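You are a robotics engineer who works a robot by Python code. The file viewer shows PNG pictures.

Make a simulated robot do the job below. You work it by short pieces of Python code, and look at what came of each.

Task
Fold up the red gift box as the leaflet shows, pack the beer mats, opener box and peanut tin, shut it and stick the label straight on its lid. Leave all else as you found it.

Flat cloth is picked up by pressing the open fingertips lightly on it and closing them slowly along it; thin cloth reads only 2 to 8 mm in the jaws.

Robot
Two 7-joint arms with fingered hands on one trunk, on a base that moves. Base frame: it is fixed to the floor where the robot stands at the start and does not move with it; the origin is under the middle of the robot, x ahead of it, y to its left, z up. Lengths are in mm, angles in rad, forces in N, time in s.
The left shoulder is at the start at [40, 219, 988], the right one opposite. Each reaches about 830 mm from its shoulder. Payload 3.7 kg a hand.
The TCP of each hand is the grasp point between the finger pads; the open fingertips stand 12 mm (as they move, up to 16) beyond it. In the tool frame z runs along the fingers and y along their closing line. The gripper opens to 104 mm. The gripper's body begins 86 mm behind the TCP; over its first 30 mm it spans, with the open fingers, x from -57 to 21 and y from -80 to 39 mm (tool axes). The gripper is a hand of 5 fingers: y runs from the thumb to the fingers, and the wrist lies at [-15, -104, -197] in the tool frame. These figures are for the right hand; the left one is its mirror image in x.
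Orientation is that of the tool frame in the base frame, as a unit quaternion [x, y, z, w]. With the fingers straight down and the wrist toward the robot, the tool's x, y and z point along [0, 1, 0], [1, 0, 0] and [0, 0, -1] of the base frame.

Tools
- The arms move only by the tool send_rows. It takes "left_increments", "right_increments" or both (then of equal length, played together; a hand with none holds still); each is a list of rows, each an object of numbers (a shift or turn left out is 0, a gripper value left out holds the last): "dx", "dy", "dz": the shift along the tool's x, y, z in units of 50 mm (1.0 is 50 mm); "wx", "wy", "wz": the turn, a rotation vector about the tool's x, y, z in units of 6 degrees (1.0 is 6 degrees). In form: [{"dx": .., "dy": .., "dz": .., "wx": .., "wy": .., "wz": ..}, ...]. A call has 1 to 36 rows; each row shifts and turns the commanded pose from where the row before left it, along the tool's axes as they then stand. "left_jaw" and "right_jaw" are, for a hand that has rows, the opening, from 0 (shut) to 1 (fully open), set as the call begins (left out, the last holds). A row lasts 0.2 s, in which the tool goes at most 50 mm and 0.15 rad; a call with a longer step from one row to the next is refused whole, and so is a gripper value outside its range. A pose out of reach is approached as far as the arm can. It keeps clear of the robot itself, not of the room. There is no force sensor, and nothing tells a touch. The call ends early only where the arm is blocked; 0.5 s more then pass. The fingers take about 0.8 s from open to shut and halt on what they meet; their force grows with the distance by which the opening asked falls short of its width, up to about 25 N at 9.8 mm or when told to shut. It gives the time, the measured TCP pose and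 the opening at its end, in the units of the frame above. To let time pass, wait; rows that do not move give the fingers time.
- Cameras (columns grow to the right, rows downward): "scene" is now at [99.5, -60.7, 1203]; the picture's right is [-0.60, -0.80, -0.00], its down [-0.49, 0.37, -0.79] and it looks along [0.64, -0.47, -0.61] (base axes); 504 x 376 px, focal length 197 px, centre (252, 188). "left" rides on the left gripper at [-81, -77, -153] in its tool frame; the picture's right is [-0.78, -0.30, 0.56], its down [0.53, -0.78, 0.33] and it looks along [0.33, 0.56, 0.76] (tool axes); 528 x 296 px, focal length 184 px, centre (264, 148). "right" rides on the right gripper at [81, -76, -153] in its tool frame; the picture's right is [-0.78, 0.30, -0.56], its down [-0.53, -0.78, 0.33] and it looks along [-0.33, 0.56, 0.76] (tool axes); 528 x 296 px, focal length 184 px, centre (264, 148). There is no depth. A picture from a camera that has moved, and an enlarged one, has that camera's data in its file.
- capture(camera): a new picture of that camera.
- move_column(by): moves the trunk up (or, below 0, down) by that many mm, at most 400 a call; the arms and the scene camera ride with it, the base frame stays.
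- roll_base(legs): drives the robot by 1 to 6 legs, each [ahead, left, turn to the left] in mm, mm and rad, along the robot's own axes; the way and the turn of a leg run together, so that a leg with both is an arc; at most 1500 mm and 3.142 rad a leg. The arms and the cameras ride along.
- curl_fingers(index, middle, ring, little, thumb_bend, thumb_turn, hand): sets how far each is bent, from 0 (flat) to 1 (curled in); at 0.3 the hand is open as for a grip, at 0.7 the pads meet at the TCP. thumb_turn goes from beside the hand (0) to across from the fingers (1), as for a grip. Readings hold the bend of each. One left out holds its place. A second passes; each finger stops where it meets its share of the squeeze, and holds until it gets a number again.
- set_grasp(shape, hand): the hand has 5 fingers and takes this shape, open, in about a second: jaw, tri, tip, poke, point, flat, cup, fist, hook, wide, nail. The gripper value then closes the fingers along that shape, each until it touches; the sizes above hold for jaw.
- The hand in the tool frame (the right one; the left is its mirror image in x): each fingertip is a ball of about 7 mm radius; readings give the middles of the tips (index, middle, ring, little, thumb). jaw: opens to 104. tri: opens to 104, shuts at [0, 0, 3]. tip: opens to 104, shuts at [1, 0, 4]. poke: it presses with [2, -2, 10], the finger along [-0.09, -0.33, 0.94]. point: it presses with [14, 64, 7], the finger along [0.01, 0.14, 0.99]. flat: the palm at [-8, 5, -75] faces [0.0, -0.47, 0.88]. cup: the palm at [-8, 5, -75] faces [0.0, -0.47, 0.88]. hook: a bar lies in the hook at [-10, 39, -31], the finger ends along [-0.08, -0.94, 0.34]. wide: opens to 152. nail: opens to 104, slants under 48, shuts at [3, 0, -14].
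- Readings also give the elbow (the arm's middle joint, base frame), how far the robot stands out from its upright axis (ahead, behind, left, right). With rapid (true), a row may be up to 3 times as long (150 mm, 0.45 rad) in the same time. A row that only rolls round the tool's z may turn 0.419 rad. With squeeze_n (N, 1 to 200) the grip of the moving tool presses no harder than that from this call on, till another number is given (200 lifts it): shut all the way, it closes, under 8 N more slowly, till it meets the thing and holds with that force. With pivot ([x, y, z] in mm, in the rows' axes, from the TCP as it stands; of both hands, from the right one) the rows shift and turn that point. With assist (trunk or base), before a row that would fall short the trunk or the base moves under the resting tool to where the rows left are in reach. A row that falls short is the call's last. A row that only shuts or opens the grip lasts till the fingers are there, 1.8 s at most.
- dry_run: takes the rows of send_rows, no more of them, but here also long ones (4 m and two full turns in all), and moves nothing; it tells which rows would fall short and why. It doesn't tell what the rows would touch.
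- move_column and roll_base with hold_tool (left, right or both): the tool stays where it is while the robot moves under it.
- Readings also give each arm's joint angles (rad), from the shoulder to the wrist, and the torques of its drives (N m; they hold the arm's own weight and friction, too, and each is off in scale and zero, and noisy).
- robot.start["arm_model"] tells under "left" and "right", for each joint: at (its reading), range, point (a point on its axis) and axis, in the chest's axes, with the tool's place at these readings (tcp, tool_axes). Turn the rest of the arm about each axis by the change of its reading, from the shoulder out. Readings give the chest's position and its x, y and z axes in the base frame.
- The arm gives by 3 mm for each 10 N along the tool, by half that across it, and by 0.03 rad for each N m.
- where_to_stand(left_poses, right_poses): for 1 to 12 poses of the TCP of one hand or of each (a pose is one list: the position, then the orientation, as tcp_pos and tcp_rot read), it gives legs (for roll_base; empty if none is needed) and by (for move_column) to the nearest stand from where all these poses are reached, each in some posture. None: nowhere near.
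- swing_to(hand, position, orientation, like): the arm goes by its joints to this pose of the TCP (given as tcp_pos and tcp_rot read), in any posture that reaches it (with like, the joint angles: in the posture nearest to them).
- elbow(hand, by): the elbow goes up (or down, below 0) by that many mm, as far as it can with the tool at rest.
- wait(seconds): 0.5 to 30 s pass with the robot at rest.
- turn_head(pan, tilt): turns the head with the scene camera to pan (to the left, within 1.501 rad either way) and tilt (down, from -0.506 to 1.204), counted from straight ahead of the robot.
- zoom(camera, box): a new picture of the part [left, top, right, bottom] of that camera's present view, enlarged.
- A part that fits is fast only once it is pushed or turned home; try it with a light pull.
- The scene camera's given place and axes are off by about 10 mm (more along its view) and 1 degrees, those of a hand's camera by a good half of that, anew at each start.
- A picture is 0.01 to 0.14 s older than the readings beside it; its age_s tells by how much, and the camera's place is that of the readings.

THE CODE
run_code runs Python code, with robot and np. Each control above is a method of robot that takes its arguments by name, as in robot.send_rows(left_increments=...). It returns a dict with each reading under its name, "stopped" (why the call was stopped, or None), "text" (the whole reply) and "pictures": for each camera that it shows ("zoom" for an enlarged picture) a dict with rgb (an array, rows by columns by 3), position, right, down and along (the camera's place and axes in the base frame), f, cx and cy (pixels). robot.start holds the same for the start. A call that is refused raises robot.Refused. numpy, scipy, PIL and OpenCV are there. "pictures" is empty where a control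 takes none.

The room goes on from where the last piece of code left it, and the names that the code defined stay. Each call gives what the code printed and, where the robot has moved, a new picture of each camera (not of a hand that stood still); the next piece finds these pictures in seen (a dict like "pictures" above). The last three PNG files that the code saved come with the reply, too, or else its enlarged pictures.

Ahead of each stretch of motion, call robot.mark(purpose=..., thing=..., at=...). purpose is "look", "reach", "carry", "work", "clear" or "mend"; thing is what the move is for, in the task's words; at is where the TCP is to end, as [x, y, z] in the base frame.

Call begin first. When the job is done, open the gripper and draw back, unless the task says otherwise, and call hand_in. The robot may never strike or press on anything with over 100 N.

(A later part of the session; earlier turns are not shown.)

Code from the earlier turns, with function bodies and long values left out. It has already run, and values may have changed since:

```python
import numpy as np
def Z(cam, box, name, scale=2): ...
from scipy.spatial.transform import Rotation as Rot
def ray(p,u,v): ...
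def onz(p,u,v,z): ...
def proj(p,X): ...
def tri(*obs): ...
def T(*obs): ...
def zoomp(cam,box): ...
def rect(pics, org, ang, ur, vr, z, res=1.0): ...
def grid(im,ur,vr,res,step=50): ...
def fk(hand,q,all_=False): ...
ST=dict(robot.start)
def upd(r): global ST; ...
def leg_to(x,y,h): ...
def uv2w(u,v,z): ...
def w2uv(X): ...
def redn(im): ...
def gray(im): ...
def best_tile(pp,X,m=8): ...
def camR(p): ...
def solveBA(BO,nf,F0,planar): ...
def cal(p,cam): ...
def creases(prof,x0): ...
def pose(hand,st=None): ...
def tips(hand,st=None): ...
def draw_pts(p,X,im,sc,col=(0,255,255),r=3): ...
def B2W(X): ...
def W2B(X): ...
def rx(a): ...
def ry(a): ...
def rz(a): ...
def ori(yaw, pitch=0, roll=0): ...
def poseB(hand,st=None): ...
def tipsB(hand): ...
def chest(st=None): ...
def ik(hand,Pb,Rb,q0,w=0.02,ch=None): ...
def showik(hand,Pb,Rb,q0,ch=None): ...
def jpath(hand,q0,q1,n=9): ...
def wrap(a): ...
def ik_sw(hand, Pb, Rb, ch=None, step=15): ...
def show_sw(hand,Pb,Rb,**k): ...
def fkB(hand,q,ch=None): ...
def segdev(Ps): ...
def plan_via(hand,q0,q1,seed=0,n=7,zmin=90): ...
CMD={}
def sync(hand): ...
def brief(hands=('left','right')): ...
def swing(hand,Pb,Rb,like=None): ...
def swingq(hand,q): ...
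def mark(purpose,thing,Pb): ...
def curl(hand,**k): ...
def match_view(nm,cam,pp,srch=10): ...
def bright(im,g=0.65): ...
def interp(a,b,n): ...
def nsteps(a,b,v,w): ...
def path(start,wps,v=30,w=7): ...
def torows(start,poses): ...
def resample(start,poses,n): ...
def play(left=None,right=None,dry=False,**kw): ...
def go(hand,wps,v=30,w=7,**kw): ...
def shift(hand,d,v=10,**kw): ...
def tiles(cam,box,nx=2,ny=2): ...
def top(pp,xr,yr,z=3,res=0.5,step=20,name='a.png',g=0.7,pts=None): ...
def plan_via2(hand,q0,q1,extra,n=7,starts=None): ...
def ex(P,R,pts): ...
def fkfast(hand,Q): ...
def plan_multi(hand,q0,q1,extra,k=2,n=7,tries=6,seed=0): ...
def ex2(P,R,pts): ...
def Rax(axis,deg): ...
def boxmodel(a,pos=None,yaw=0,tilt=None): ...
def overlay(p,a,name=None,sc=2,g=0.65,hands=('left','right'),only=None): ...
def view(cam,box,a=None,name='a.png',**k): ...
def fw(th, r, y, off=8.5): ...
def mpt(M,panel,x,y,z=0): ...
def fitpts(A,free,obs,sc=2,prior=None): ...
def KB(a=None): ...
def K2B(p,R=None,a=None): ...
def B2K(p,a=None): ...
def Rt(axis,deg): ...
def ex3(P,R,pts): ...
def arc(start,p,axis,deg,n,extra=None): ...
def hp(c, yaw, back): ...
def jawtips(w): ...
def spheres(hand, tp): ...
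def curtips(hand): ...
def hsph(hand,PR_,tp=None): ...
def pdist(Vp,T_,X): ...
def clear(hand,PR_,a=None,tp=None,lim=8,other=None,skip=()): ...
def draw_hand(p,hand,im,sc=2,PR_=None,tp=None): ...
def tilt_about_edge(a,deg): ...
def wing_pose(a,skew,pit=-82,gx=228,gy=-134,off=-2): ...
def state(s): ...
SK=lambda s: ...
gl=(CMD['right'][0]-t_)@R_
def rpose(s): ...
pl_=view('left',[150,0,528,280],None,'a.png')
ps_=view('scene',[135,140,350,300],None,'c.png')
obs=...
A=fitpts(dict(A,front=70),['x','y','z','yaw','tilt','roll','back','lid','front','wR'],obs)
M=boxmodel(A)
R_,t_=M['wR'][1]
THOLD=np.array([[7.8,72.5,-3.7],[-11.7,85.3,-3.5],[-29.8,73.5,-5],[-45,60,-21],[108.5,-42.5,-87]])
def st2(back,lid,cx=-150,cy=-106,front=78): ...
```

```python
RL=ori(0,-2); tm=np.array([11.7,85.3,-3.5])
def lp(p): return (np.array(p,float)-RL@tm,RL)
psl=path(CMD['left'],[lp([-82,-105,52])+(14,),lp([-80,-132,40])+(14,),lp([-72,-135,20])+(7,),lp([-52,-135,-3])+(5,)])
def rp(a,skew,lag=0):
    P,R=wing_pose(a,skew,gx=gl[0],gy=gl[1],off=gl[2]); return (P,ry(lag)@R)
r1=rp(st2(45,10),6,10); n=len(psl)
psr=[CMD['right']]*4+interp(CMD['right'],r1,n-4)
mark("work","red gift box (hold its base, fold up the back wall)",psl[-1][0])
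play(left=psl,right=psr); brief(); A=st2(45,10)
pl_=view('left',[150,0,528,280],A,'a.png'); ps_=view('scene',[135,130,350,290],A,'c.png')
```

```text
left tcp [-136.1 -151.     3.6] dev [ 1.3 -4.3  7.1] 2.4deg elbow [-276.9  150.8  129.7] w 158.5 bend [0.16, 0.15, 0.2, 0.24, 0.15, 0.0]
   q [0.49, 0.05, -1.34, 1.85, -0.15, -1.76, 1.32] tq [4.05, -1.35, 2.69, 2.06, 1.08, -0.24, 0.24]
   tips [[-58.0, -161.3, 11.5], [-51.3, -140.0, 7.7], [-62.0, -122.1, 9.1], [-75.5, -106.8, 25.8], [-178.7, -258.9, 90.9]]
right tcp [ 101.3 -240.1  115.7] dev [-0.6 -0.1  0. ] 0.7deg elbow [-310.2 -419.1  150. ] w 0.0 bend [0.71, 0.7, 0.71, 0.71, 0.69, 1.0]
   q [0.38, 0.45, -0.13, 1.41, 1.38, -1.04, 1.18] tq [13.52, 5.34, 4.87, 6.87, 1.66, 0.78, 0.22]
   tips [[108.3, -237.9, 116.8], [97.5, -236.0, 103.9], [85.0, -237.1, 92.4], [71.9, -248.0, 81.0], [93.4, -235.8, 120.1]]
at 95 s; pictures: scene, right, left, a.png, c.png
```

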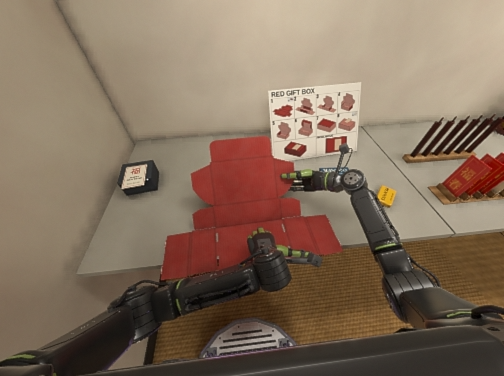

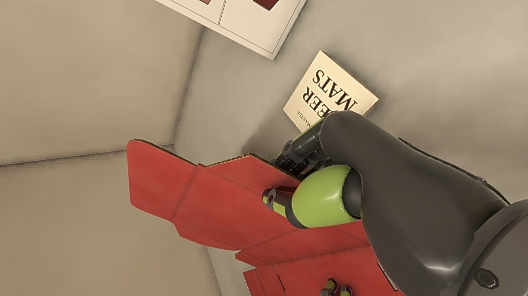

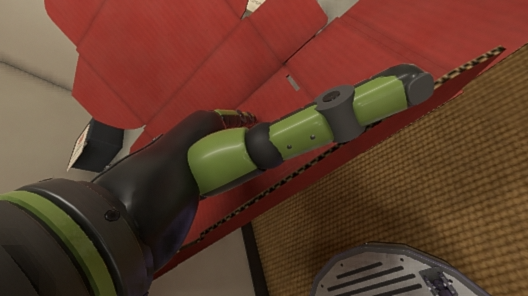

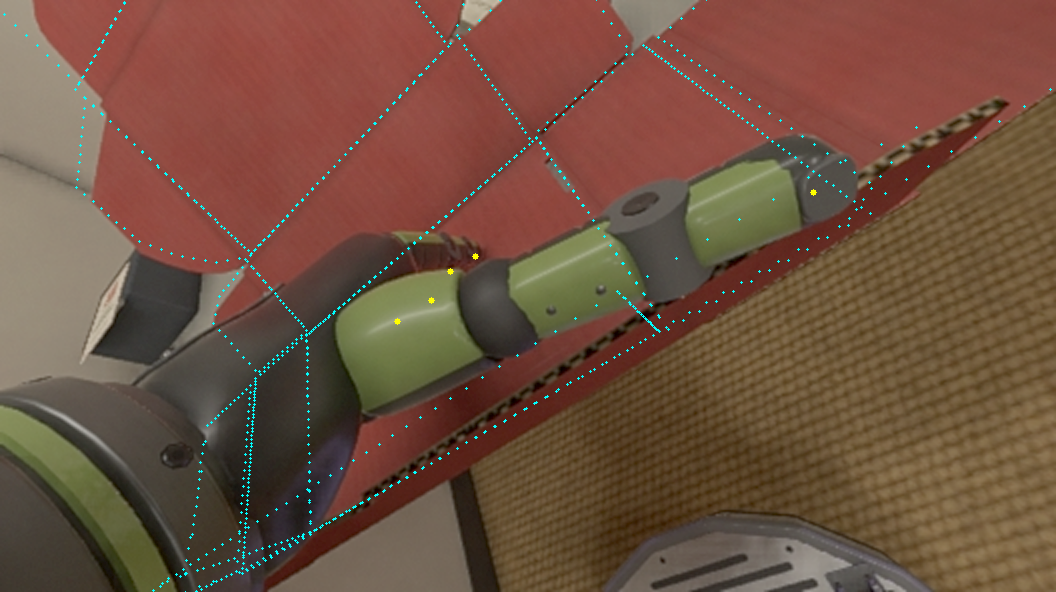

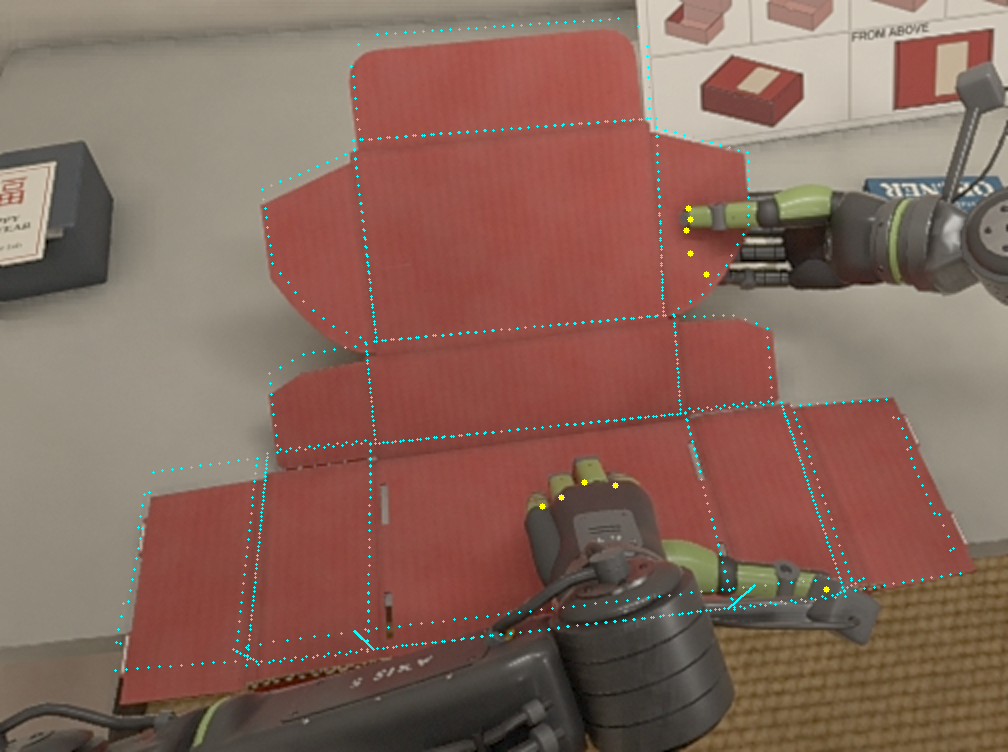

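```python
obs=[(ps_,'iL',70.5,278,146,496),(ps_,'iL',-70.5,278,122,703),(ps_,'iR',70.5,-278,893,398),(ps_,'iR',-70.5,-278,974,571),(ps_,'wL',272,176,261,205),(ps_,'wR',272,-176,746,153),(ps_,'beR',136,-188.5,771,331),(ps_,'beL',136,188.5,271,394),(ps_,'base',40,-113,694,461),(ps_,'base',40,113,384,505),(ps_,'base',-40,113,388,614),(ps_,'lid',302,-108.5,650,121),(ps_,'lid',302,108.5,355,141),
(pl_,'wL',272,176,93,202),(pl_,'base',76,-120,537,141),(pl_,'feR',-135,-188.5,1006,102),(pl_,'base',40,-113,558,173),(pl_,'lid',302,108.5,101,103)]
A=fitpts(A,['x','y','z','yaw','back','lid','front','wR'],obs); M=boxmodel(A)
R_,t_=M['wR'][1]; gl=(CMD['right'][0]-t_)@R_; print('grip',gl)
Af=dict(A,wR=0)
def bstate(b): return dict(Af,back=b,lid=float(np.interp(b,[A['back'],80,130],[A['lid'],5,7])))
bs=np.linspace(A['back'],100,8)[1:]
def rpb(b): return rp(bstate(b),float(np.interp(b,[50,128],[6,-28])),10)
d0=CMD['right'][0]-rpb(A['back'])[0]; print(d0)
psr=[(rpb(b)[0]+d0,rpb(b)[1]) for b in bs]
oth=hsph('left',poseB('left'))[0]
for b in (100,115,128): print(b,rpb(b)[0],clear('right',rpb(b),bstate(b),other=oth,skip=('wR',)))
play(right=psr); brief(); A=bstate(100)
pl_=view('left',[150,0,528,280],A,'a.png'); ps_=view('scene',[135,110,350,290],A,'c.png'); pr_=view('right',[100,40,528,296],A,'b.png')
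```

```text
{'x': -86.0, 'y': -111.7, 'z': 3.8, 'yaw': 2.1, 'back': 42.9, 'lid': 3.2, 'front': 75.8, 'wR': 18.0} res [3.6, 0.8, 0.8, 1.1, 2.1, 1.5, 0.9, 2.3, 0.7, 1.3, 1.0, 1.8, 7.4, 2.7, 3.9, 0.3, 2.3, 0.7]
grip [ 229.9 -134.9   -4.7]
[-6.  -0.4  5.8]
100 [ -34.8 -244.8  156.4] {}
115 [ -73.6 -246.3  143.2] {}
128 [-103.4 -247.4  123.8] {}
Traceback (most recent call last):
  File "code65", line 14, in <module>
    play(right=psr); brief(); A=bstate(100)
    ~~~~^^^^^^^^^^^
  File "code21", line 33, in play
    r=upd(robot.send_rows(**k,**(kw if i==0 else {a:b for a,b in kw.items() if not a.endswith('_jaw')})))
          ~~~~~~~~~~~~~~~^^^^^^^^^^^^^^^^^^^^^^^^^^^^^^^^^^^^^^^^^^^^^^^^^^^^^^^^^^^^^^^^^^^^^^^^^^^^^^^
Refused: row 2 steps farther than a row can; nothing moved
at 95 s; pictures: scene
```

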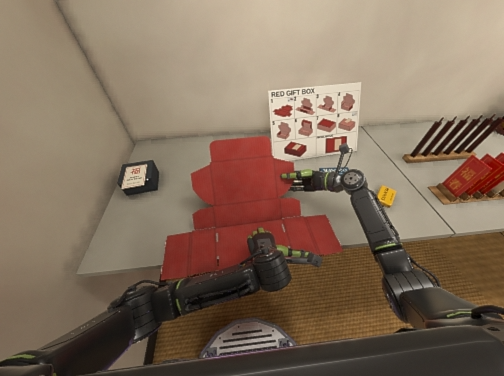

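```python
A0=dict(Af,wR=18,z=1,x=-85); M=boxmodel(A0); R_,t_=M['lid'][1]; gL=(CMD['right'][0]-t_)@R_; print(gL)
def bstate(b): return dict(A0,back=b,lid=float(np.interp(b,[A0['back'],80,130],[A0['lid'],5,7])))
def rpb(b):
    a=bstate(b); R_,t_=boxmodel(a)['lid'][1]; lag=float(np.interp(b,[43,70],[1,8]))
    return (R_@gL+t_, rp(dict(a,wR=0),float(np.interp(b,[43,128],[6,-28])),lag)[1])
psr=path(CMD['right'],[rpb(b) for b in np.linspace(A0['back'],100,11)[1:]],w=8)
play(right=psr); brief(); A=bstate(100)
pl_=view('left',[150,0,528,280],A,'a.png'); ps_=view('scene',[135,110,350,290],A,'c.png'); pr_=view('right',[100,40,528,296],A,'b.png')
```

```text
[ 231.2 -135.1    6.3]
left tcp [-135.9 -149.2    2.8] dev [ 1.5 -2.5  6.3] 2.4deg elbow [-274.5  152.6  129.7] w 158.8 bend [0.18, 0.14, 0.2, 0.24, 0.15, 0.0]
   q [0.49, 0.05, -1.34, 1.85, -0.15, -1.75, 1.32] tq [4.27, -0.88, 2.72, 1.82, 1.27, -0.83, 0.15]
   tips [[-61.5, -158.1, 8.2], [-50.0, -139.6, 7.4], [-62.1, -121.6, 8.3], [-75.1, -105.2, 24.9], [-179.0, -256.7, 90.4]]
right tcp [ -45.1 -246.9  153. ] dev [-0.3 -1.5  1.1] 0.4deg elbow [-461.5 -421.   124.6] w 0.0 bend [0.71, 0.7, 0.71, 0.72, 0.69, 1.0]
   q [-0.17, 0.44, 0.17, 1.96, 1.64, -0.85, 0.18] tq [4.29, 6.57, 3.2, 5.19, 0.8, 0.02, -0.03]
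   tips [[-41.9, -242.3, 158.8], [-38.6, -247.1, 141.7], [-39.4, -254.7, 127.7], [-40.2, -270.1, 115.4], [-53.4, -243.0, 149.5]]
at 97 s; pictures: scene, right, a.png, c.png, b.png
```

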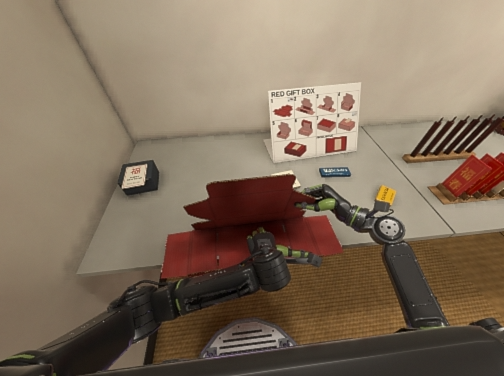

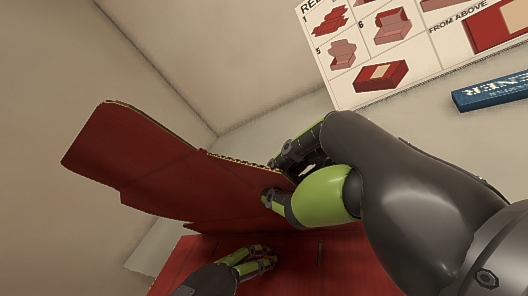

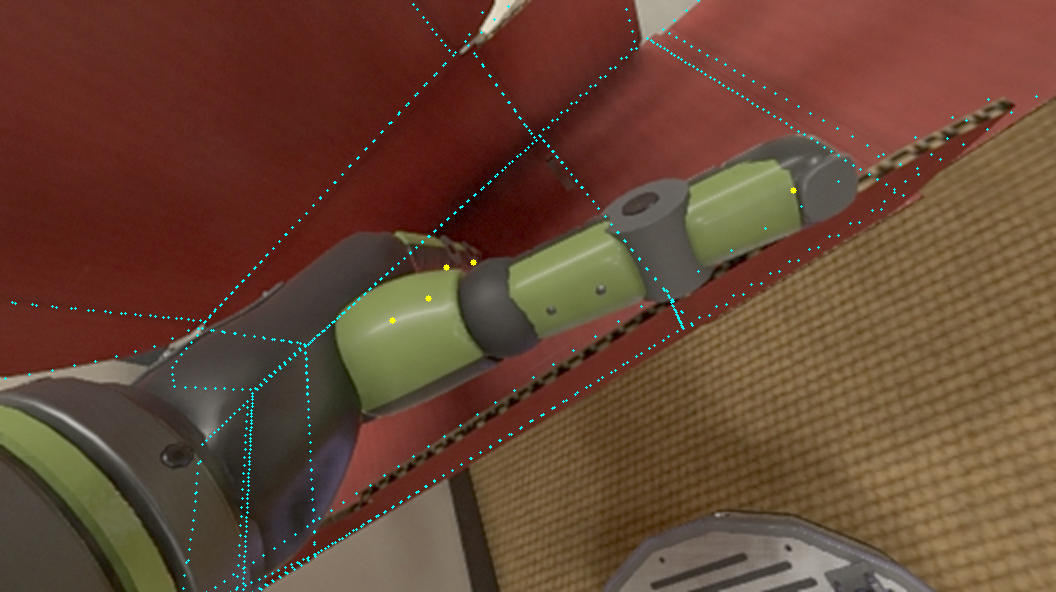

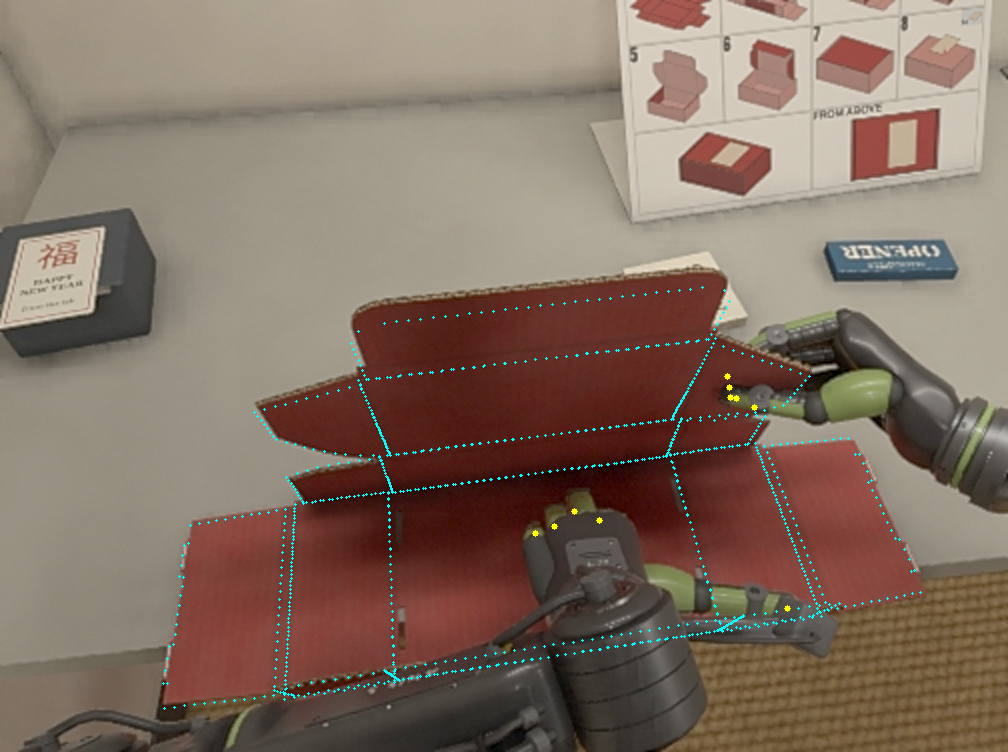

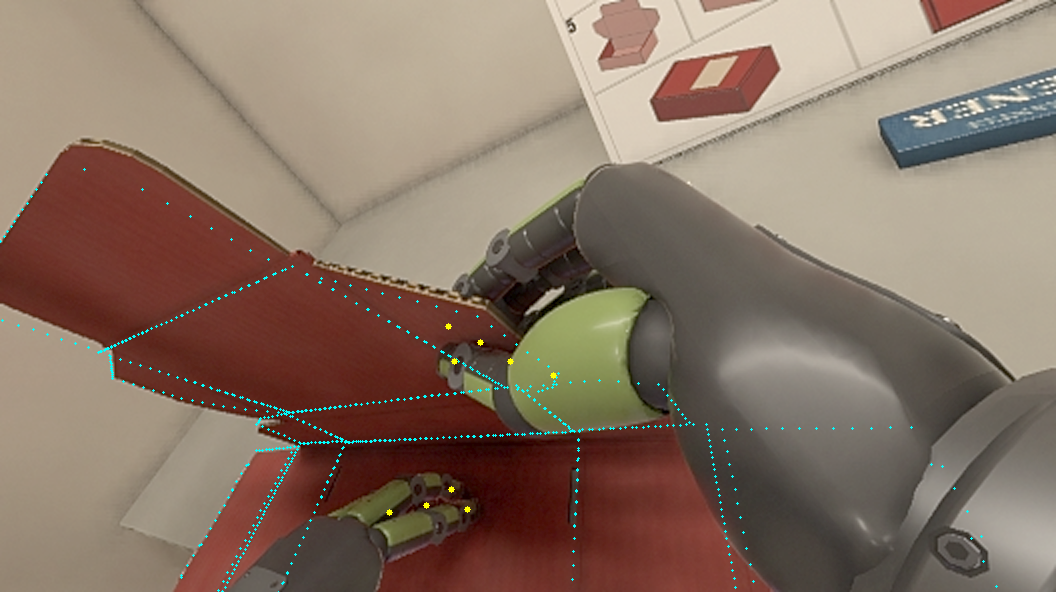

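```python
Pl,Rl=poseB('left'); tipm=tipsB('left')[1]
for dp,dx in ((0,0),(4,0),(0,-15),(3,-12)):
    Q=ry(-dp); L=(tipm+Q@(Pl-tipm)+[dx,0,0],Q@Rl)
    print(dp,dx,[clear('left',L,dict(A0,back=b,lid=2),lim=6,skip=('base',)) for b in (128,134)])
oth=hsph('left',poseB('left'))[0]
def bstate(b): return dict(A0,back=b,lid=5.8)
def rpb(b):
    a=bstate(b); R_,t_=boxmodel(a)['lid'][1]
    return (R_@gL+t_, rp(dict(a,wR=0),float(np.interp(b,[43,100,131],[6,-16.8,-32])),float(np.interp(b,[100,131],[8,13])))[1])
print(clear('right',rpb(131),bstate(131),other=oth,skip=('wR',),lim=20)); play(right=path(CMD['right'],[rpb(b) for b in np.linspace(100,131,7)[1:]],w=8),dry=True)
```

```text
0 0 [{'front:thumb': 0, 'tuck:wrist': 1, 'feR:thumb': 6, 'table:ring_tip': 1, 'table:index_tip': 1, 'table:middle_tip': 0}, {'front:thumb': 0, 'lid:palm': -1, 'lid:wrist': -1, 'tuck:wrist': -30, 'feR:thumb': 6, 'table:ring_tip': 1, 'table:index_tip': 1, 'table:middle_tip': 0}]
4 0 [{'front:thumb': -10, 'feR:thumb_tip': 5, 'feR:thumb': -1, 'table:ring_tip': 0, 'table:index_tip': 0, 'table:middle_tip': 0}, {'front:thumb': -10, 'lid:palm': 5, 'tuck:wrist': -11, 'feR:thumb_tip': 5, 'feR:thumb': -1, 'table:ring_tip': 0, 'table:index_tip': 0, 'table:middle_tip': 0}]
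0 -15 [{'front:thumb': -4, 'table:ring_tip': 1, 'table:index_tip': 1, 'table:middle_tip': 0}, {'front:thumb': -4, 'tuck:wrist': -16, 'table:ring_tip': 1, 'table:index_tip': 1, 'table:middle_tip': 0}]
3 -12 [{'front:thumb': -9, 'table:ring_tip': 1, 'table:index_tip': 1, 'table:middle_tip': 0}, {'front:thumb': -9, 'tuck:wrist': -5, 'table:ring_tip': 1, 'table:index_tip': 1, 'table:middle_tip': 0}]
{'lid:thumb_tip': 19, 'lid:index_tip': 12, 'OTHER:thumb': 20}
every row is in reach
right fingertips at the last pose, as now bent (base frame): [[412.0, -390.0, 895.0], [418.0, -400.0, 883.0], [418.0, -413.0, 870.0], [413.0, -430.0, 863.0], [404.0, -390.0, 883.0]]
at 97 s; pictures: scene
```

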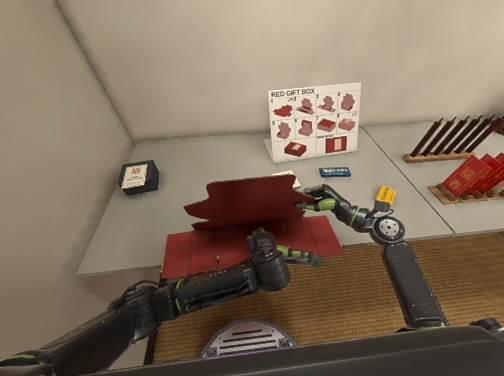

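```python
psr=path(CMD['right'],[rpb(b) for b in np.linspace(100,129,7)[1:]],w=8)
play(right=psr); brief(); A=dict(bstate(131),lid=1)
pl_=view('left',[150,0,528,280],A,'a.png'); ps_=view('scene',[135,140,350,320],A,'c.png'); pr_=view('right',[0,40,428,296],A,'b.png')
```

```text
left tcp [-137.5 -150.2    2.8] dev [-0.2 -3.5  6.3] 2.3deg elbow [-273.4  148.8  130. ] w 159.1 bend [0.18, 0.14, 0.21, 0.24, 0.13, 0.0]
   q [0.49, 0.05, -1.34, 1.84, -0.14, -1.75, 1.32] tq [3.48, -0.78, 2.81, 2.08, 0.85, -0.63, 0.22]
   tips [[-63.9, -159.3, 7.9], [-51.7, -140.6, 7.2], [-64.4, -122.9, 8.2], [-76.7, -106.2, 24.7], [-181.0, -257.7, 89.9]]
right tcp [-112.2 -248.3  116.5] dev [-0.1 -0.4  3.1] 0.8deg elbow [-550.7 -351.5  120.8] w 0.0 bend [0.71, 0.7, 0.71, 0.72, 0.69, 1.0]
   q [-0.44, 0.2, 0.31, 2.02, 1.86, -0.87, -0.64] tq [0.41, 3.82, 2.12, 4.37, 0.3, -0.02, -0.08]
   tips [[-109.3, -243.0, 122.2], [-100.9, -250.1, 109.3], [-98.2, -261.8, 97.7], [-96.9, -280.0, 90.1], [-118.6, -244.2, 111.6]]
at 99 s; pictures: scene, right, a.png, c.png, b.png
```

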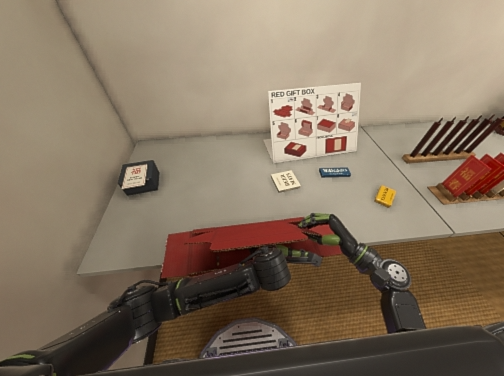

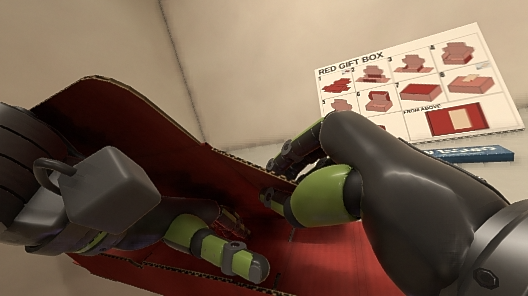

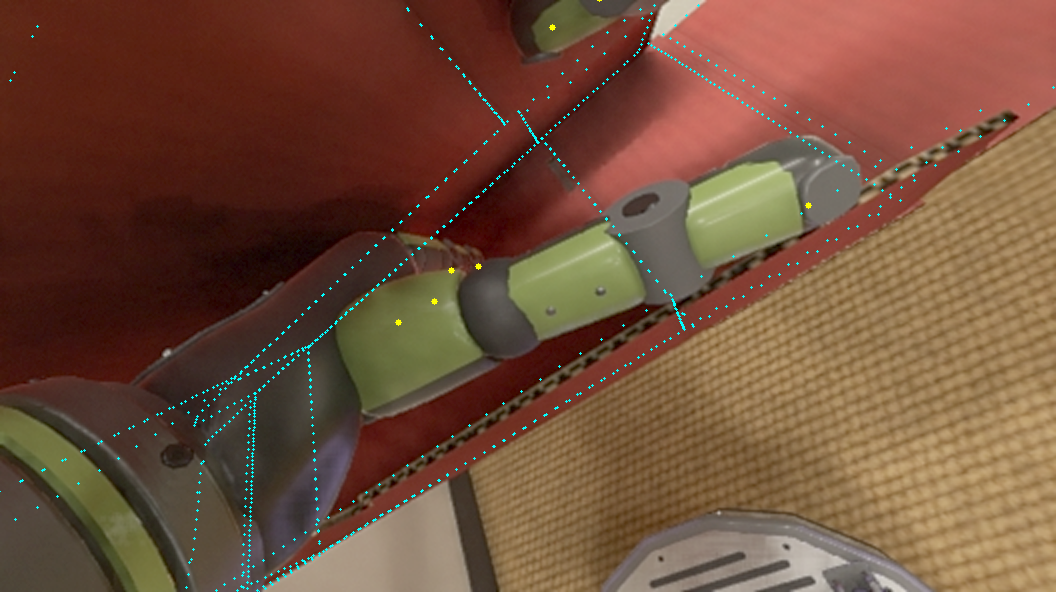

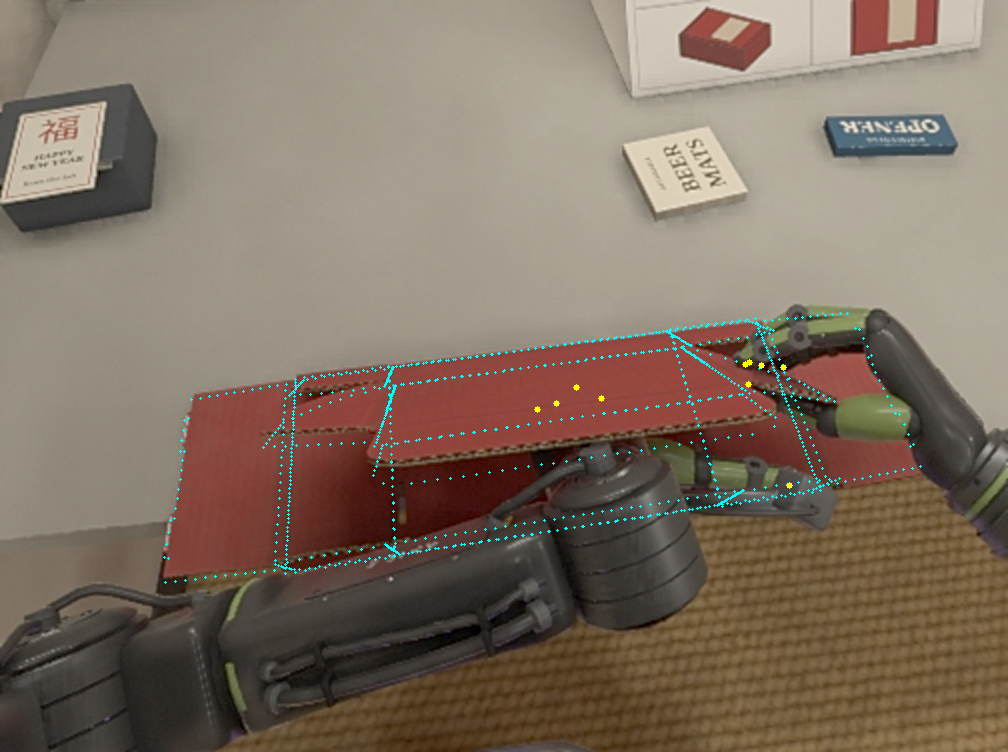

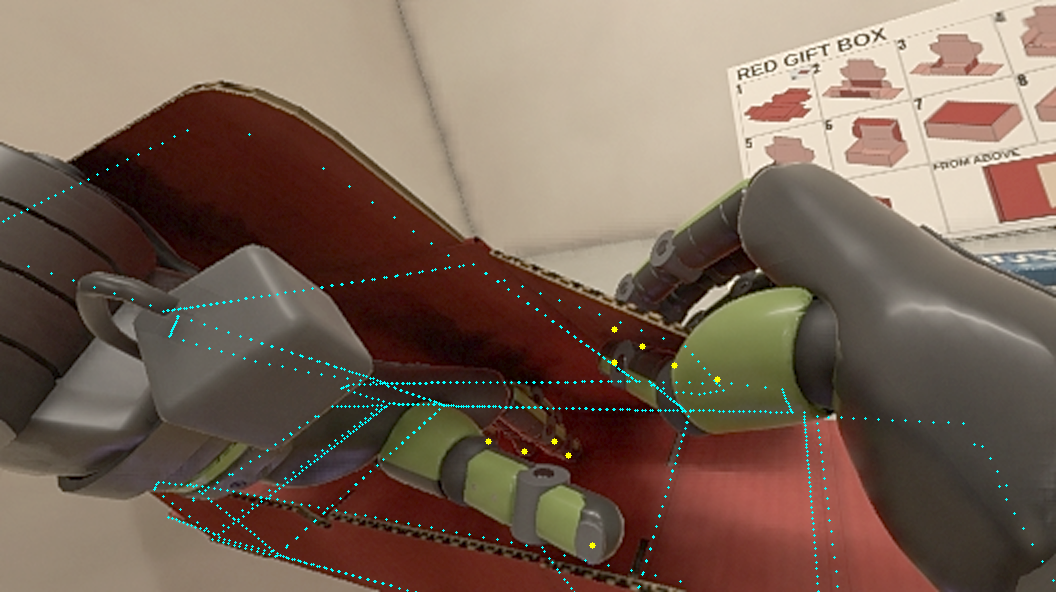

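```python
def rpb2(b):
    a=bstate(b); R_,t_=boxmodel(a)['lid'][1]
    return (R_@gL+t_, rp(dict(a,wR=0),float(np.interp(b,[84,131],[-20,-32])),float(np.interp(b,[84,131],[5,13])))[1])
psr=path(CMD['right'],[rpb2(b) for b in np.linspace(129,84,8)[1:]],w=8)
mark("work","red gift box (ease the back wall upright)",psr[-1][0])
play(right=psr)
RL=ori(0,-4)
def lpk(p): 
    P,R=K2B(p,RL,A0); return (P-R@tm,R)
P,R=CMD['left']
mark("reach","red gift box (hold its base)",lpk([22,35,-2])[0])
go('left',[(P+[-3,0,24],R,12),lpk([22,30,22])+(25,),lpk([22,35,10])+(8,),lpk([22,35,-2])+(5,)])
mark("clear","red gift box (lid wing)",CMD['right'][0]+[0,-70,0])
play(right=[CMD['right']],right_jaw=0.5); brief(); A=dict(A0,back=88,lid=0,wR=3)
ps_=view('scene',[135,110,350,290],A,'c.png'); pr_=view('right',[0,40,428,296],A,'b.png'); pl_=view('left',[150,0,528,280],A,'a.png')
```

```text
left tcp [-145.8  -90.8    8.2] dev [ 3.4 -0.1  7.7] 2.4deg elbow [-289.2  201.7  124.5] w 159.5 bend [0.18, 0.14, 0.2, 0.24, 0.1, 0.0]
   q [0.44, 0.21, -1.29, 2.02, -0.12, -1.8, 1.3] tq [2.66, -0.31, 1.82, 2.3, 1.62, -0.83, 0.15]
   tips [[-70.2, -97.0, 10.9], [-60.7, -76.4, 10.0], [-72.8, -60.0, 10.8], [-86.1, -44.4, 28.5], [-182.4, -199.8, 96.7]]
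right tcp [  -1.9 -243.3  157.2] dev [ 0.2  0.5 -0.1] 0.3deg elbow [-398.3 -457.7  145. ] w 50.1 bend [0.5, 0.5, 0.5, 0.5, 0.52, 1.0]
   q [0.05, 0.58, 0.01, 1.9, 1.4, -0.93, 0.62] tq [7.4, 6.14, 3.84, 5.23, 0.61, 0.73, -0.07]
   tips [[31.9, -240.4, 158.7], [28.9, -246.5, 142.4], [28.6, -255.8, 129.1], [27.5, -272.1, 119.3], [-34.8, -237.3, 158.3]]
at 106 s; pictures: scene, right, left, c.png, b.png, a.png
```

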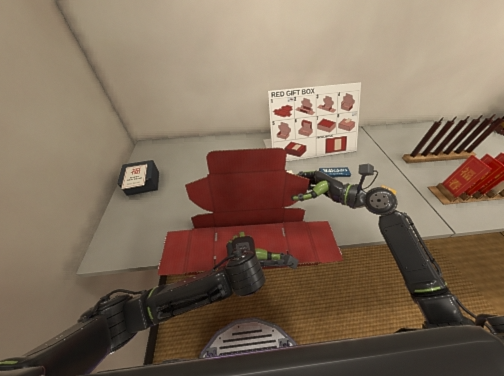

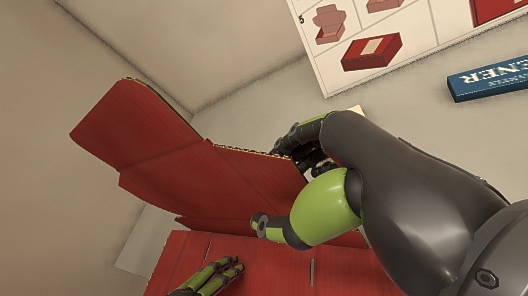

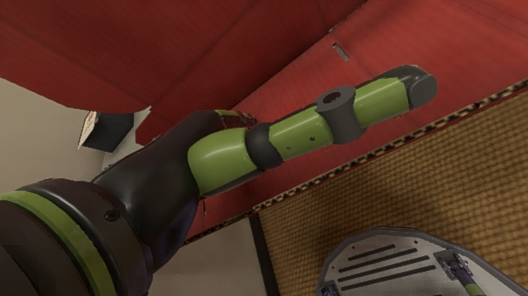

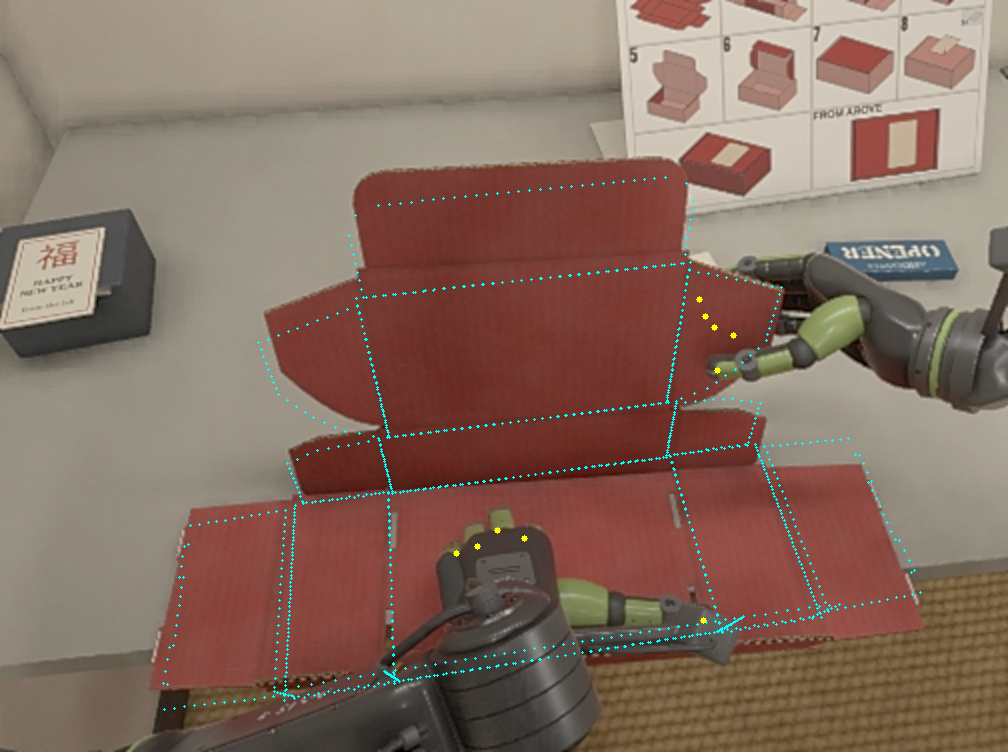

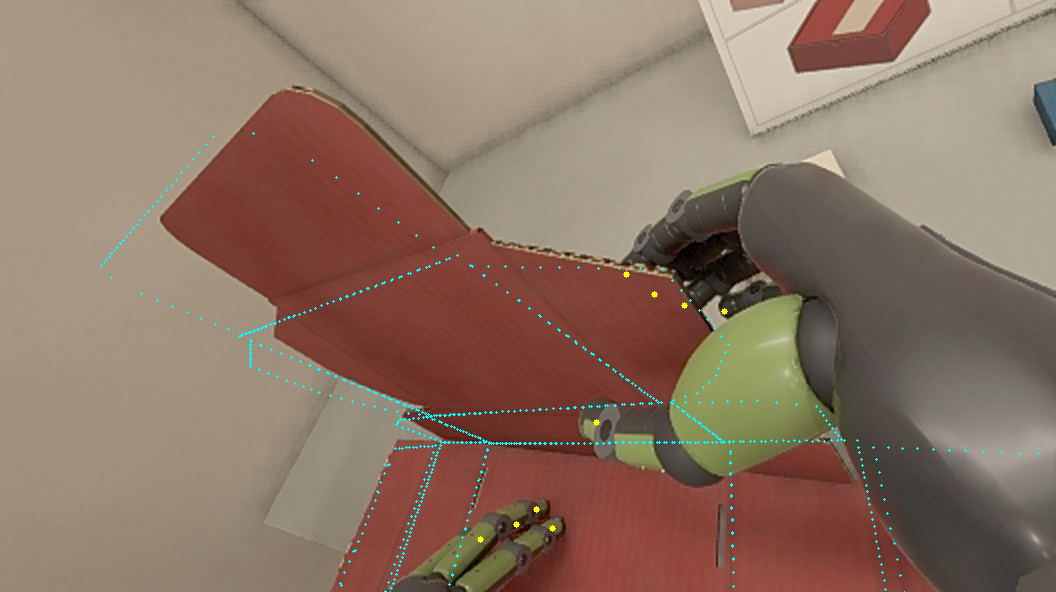

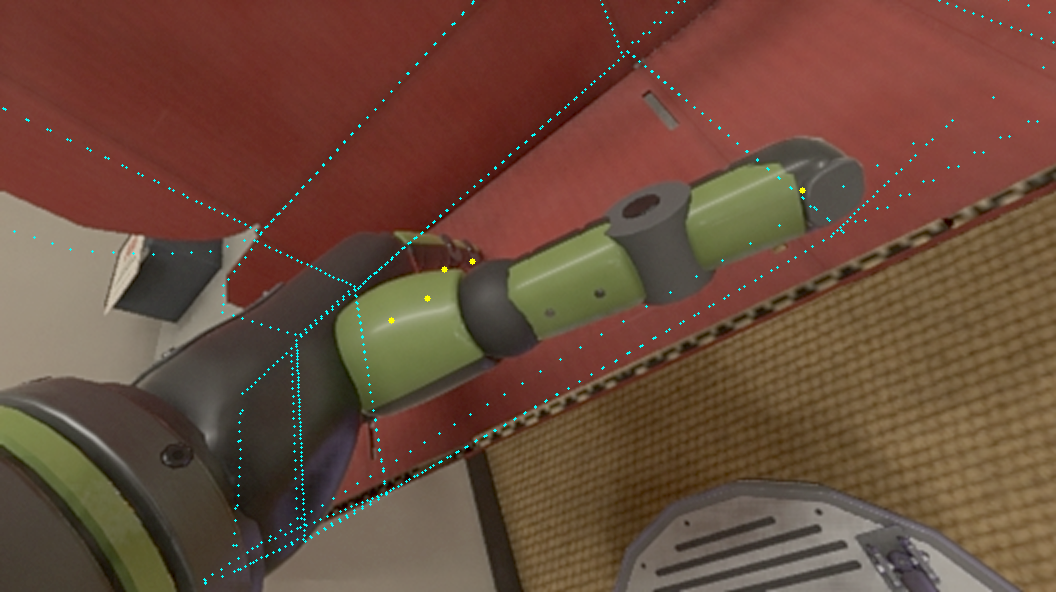

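```python
P,R=CMD['right']
Re=ori(90,-18)
print(np.degrees(Rot.from_matrix(R.T@Re).magnitude()))
w1=(P-R[:,2]*70+[8,0,0],R); w2=(np.array([20,-420,110.]),Re)
showik('right',w2[0],Re,ST['right_joint angles'])
psr=path(CMD['right'],[w1+(25,),w2],30,8); play(right=psr,dry=True)
for p in psr[::2]: print(p[0],clear('right',p,dict(A,back=82,yaw=-1.5)))
```

```text
124.978196035054
right [0.82, 0.76, -0.53, 1.33, 1.27, -1.77, -1.3] err 0.0 0.0 elbow [-247.8 -497.1  261.4] wrist [  34.9 -458.3  329.9]
every row is in reach
right fingertips at the last pose, as now bent (base frame): [[484.0, -571.0, 876.0], [500.0, -578.0, 877.0], [516.0, -580.0, 880.0], [532.0, -580.0, 891.0], [470.0, -634.0, 898.0]]
[  -1.  -265.6  165.5] {}
[   1.3 -309.2  181.8] {}
[   3.7 -323.1  172.8] {}
[   6.  -336.9  163.8] {}
[   8.3 -350.8  154.9] {}
[  10.7 -364.6  145.9] {}
[  13.  -378.5  136.9] {}
[  15.3 -392.3  127.9] {}
[  17.7 -406.2  119. ] {}
[  20. -420.  110.] {}
at 106 s; pictures: scene
```

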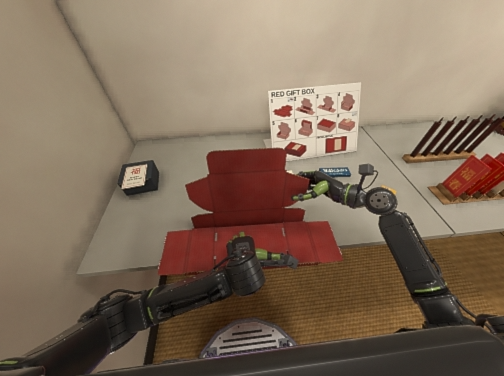

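```python
def earR(sgn,down=30,yaw=0):  # tool z toward the box from its side, tool y ahead
    z=np.array([0,-sgn*np.cos(np.radians(down)),-np.sin(np.radians(down))]); y=np.array([1.,0,0]); return rz(yaw)@np.c_[np.cross(y,z),y,z]
Re=earR(-1,30)
w1=(P-R[:,2]*62+[6,0,0],R); w2=(np.array([-8,-335,62.]),Re)
psr=path(CMD['right'],[w1+(22,),(np.array([-2,-335,130.]),Re),w2],30,8)
for p in psr: print(p[0],clear('right',p,dict(A,back=82,yaw=-1.5)))
mark("reach","red gift box (right back ear)",w2[0])
play(right=psr); brief(['right'])
ps_=view('scene',[135,110,350,290],None,'c.png'); pr_=view('right',[0,0,528,296],None,'b.png')
```

```text
[  -1.4 -263.1  164.5] {}
[  -0.8 -282.4  171.8] {}
[  -0.1 -301.8  179. ] {}
[  -1.1 -318.4  154.5] {}
[  -2. -335.  130.] {}
[  -4.  -335.   107.3] {}
[  -6.  -335.    84.7] {}
[  -8. -335.   62.] {}
right tcp [  -8.1 -334.2   61.6] dev [-0.1  0.8 -0.4] 0.1deg elbow [-401.7 -462.9  148.7] w 50.4 bend [0.5, 0.5, 0.5, 0.5, 0.52, 1.0]
   q [0.04, 0.6, 0.1, 1.51, 1.65, -1.06, -0.02] tq [6.77, 9.16, 3.98, 5.37, 0.82, 0.41, -0.01]
   tips [[24.9, -327.2, 65.1], [24.1, -336.1, 49.8], [25.9, -347.4, 38.3], [27.4, -365.1, 31.3], [-42.4, -331.6, 59.9]]
at 108 s; pictures: scene, right, c.png, b.png
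```

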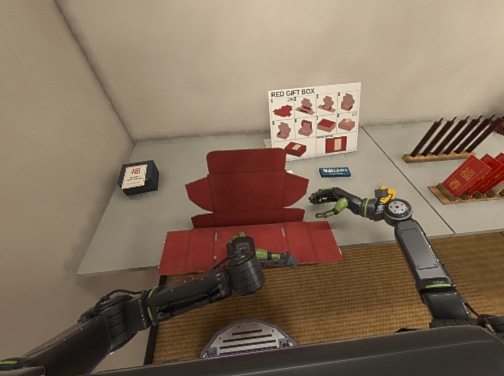

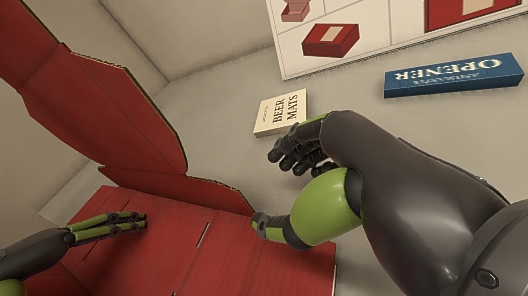

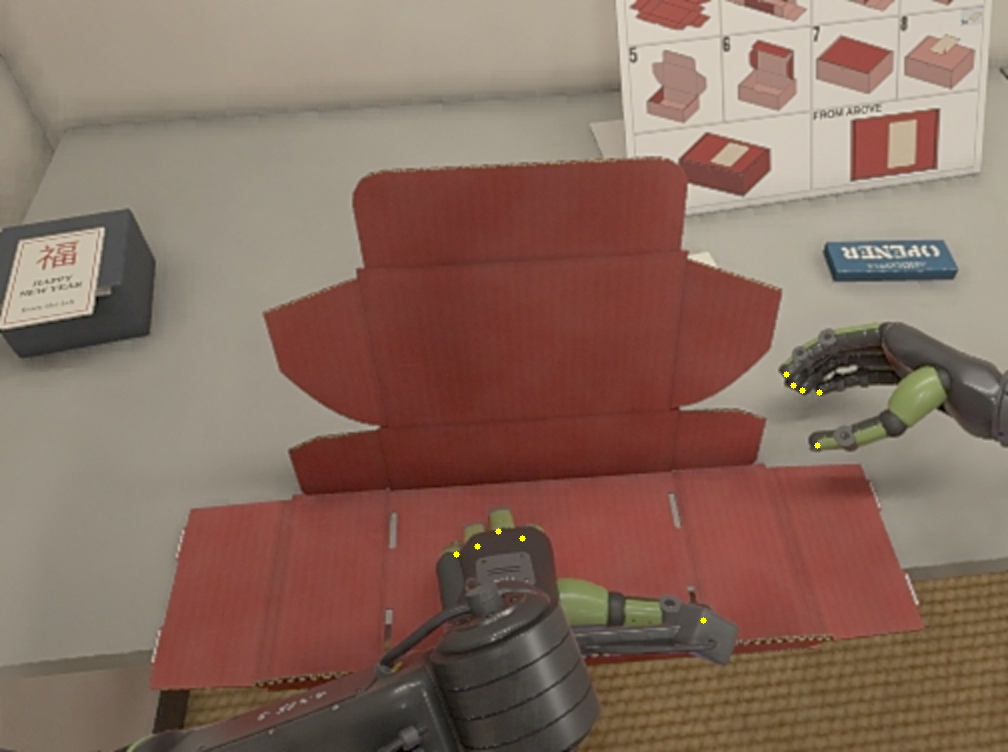

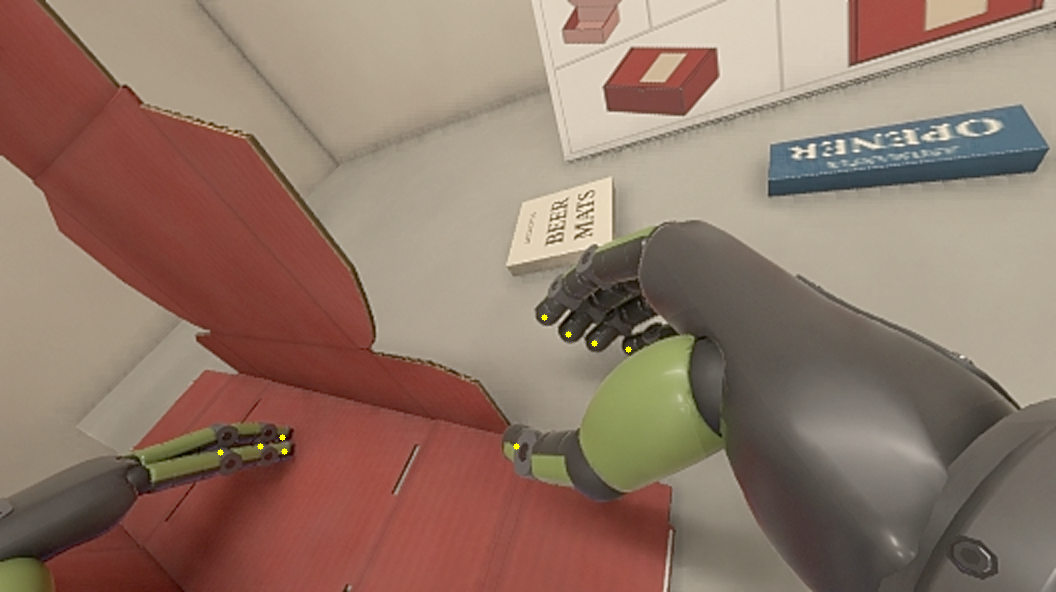

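```python
pl_=view('left',[150,0,528,280],None,'a.png')
obs=[(ps_,'iL',70.5,278,191,510),(ps_,'iL',-70.5,278,151,688),(ps_,'iR',70.5,-278,860,465),(ps_,'iR',-70.5,-278,921,629),(ps_,'wL',272,176,264,314),(ps_,'wR',272,-176,781,289),(ps_,'beR',136,-188.5,766,418),(ps_,'beL',136,188.5,289,449),(ps_,'base',40,-113,675,510),(ps_,'base',40,113,393,530),(ps_,'lid',302,-108.5,687,253),(ps_,'lid',302,108.5,356,269),(ps_,'feR',-135,-188.5,857,638),(ps_,'feL',-135,188.5,256,684),
(pr_,'wR',272,-176,250,134),(pr_,'wR',218,-176,353,269),(pr_,'lid',302,-108.5,125,87),(pr_,'beR',148,-163,476,379),(pr_,'base',40,-113,406,468),(pr_,'beL',136,188.5,197,335),(pr_,'iL',70.5,278,203,371),(pr_,'iR',70.5,-278,671,486),(pl_,'base',40,-113,660,110),(pl_,'front',-152,-10,470,445)]
A=fitpts(dict(A,yaw=-1.5,z=1),['x','y','z','yaw','back','lid','front','wR','wL'],obs)
overlay(pl_,A,'a.png');overlay(ps_,A,'c.png');overlay(pr_,A,'b.png');
```

```text
{'x': -92.8, 'y': -106.2, 'z': 3.1, 'yaw': -2.1, 'back': 82.0, 'lid': -1.2, 'front': 75.1, 'wR': 6.6, 'wL': 2.8} res [0.9, 2.5, 0.3, 1.8, 0.1, 1.2, 0.2, 0.4, 1.0, 1.2, 1.5, 2.2, 15.5, 1.0, 0.4, 0.6, 0.6, 27.6, 0.7, 3.1, 7.0, 1.8, 0.9, 1.8]
at 108 s; pictures: a.png, c.png, b.png
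```

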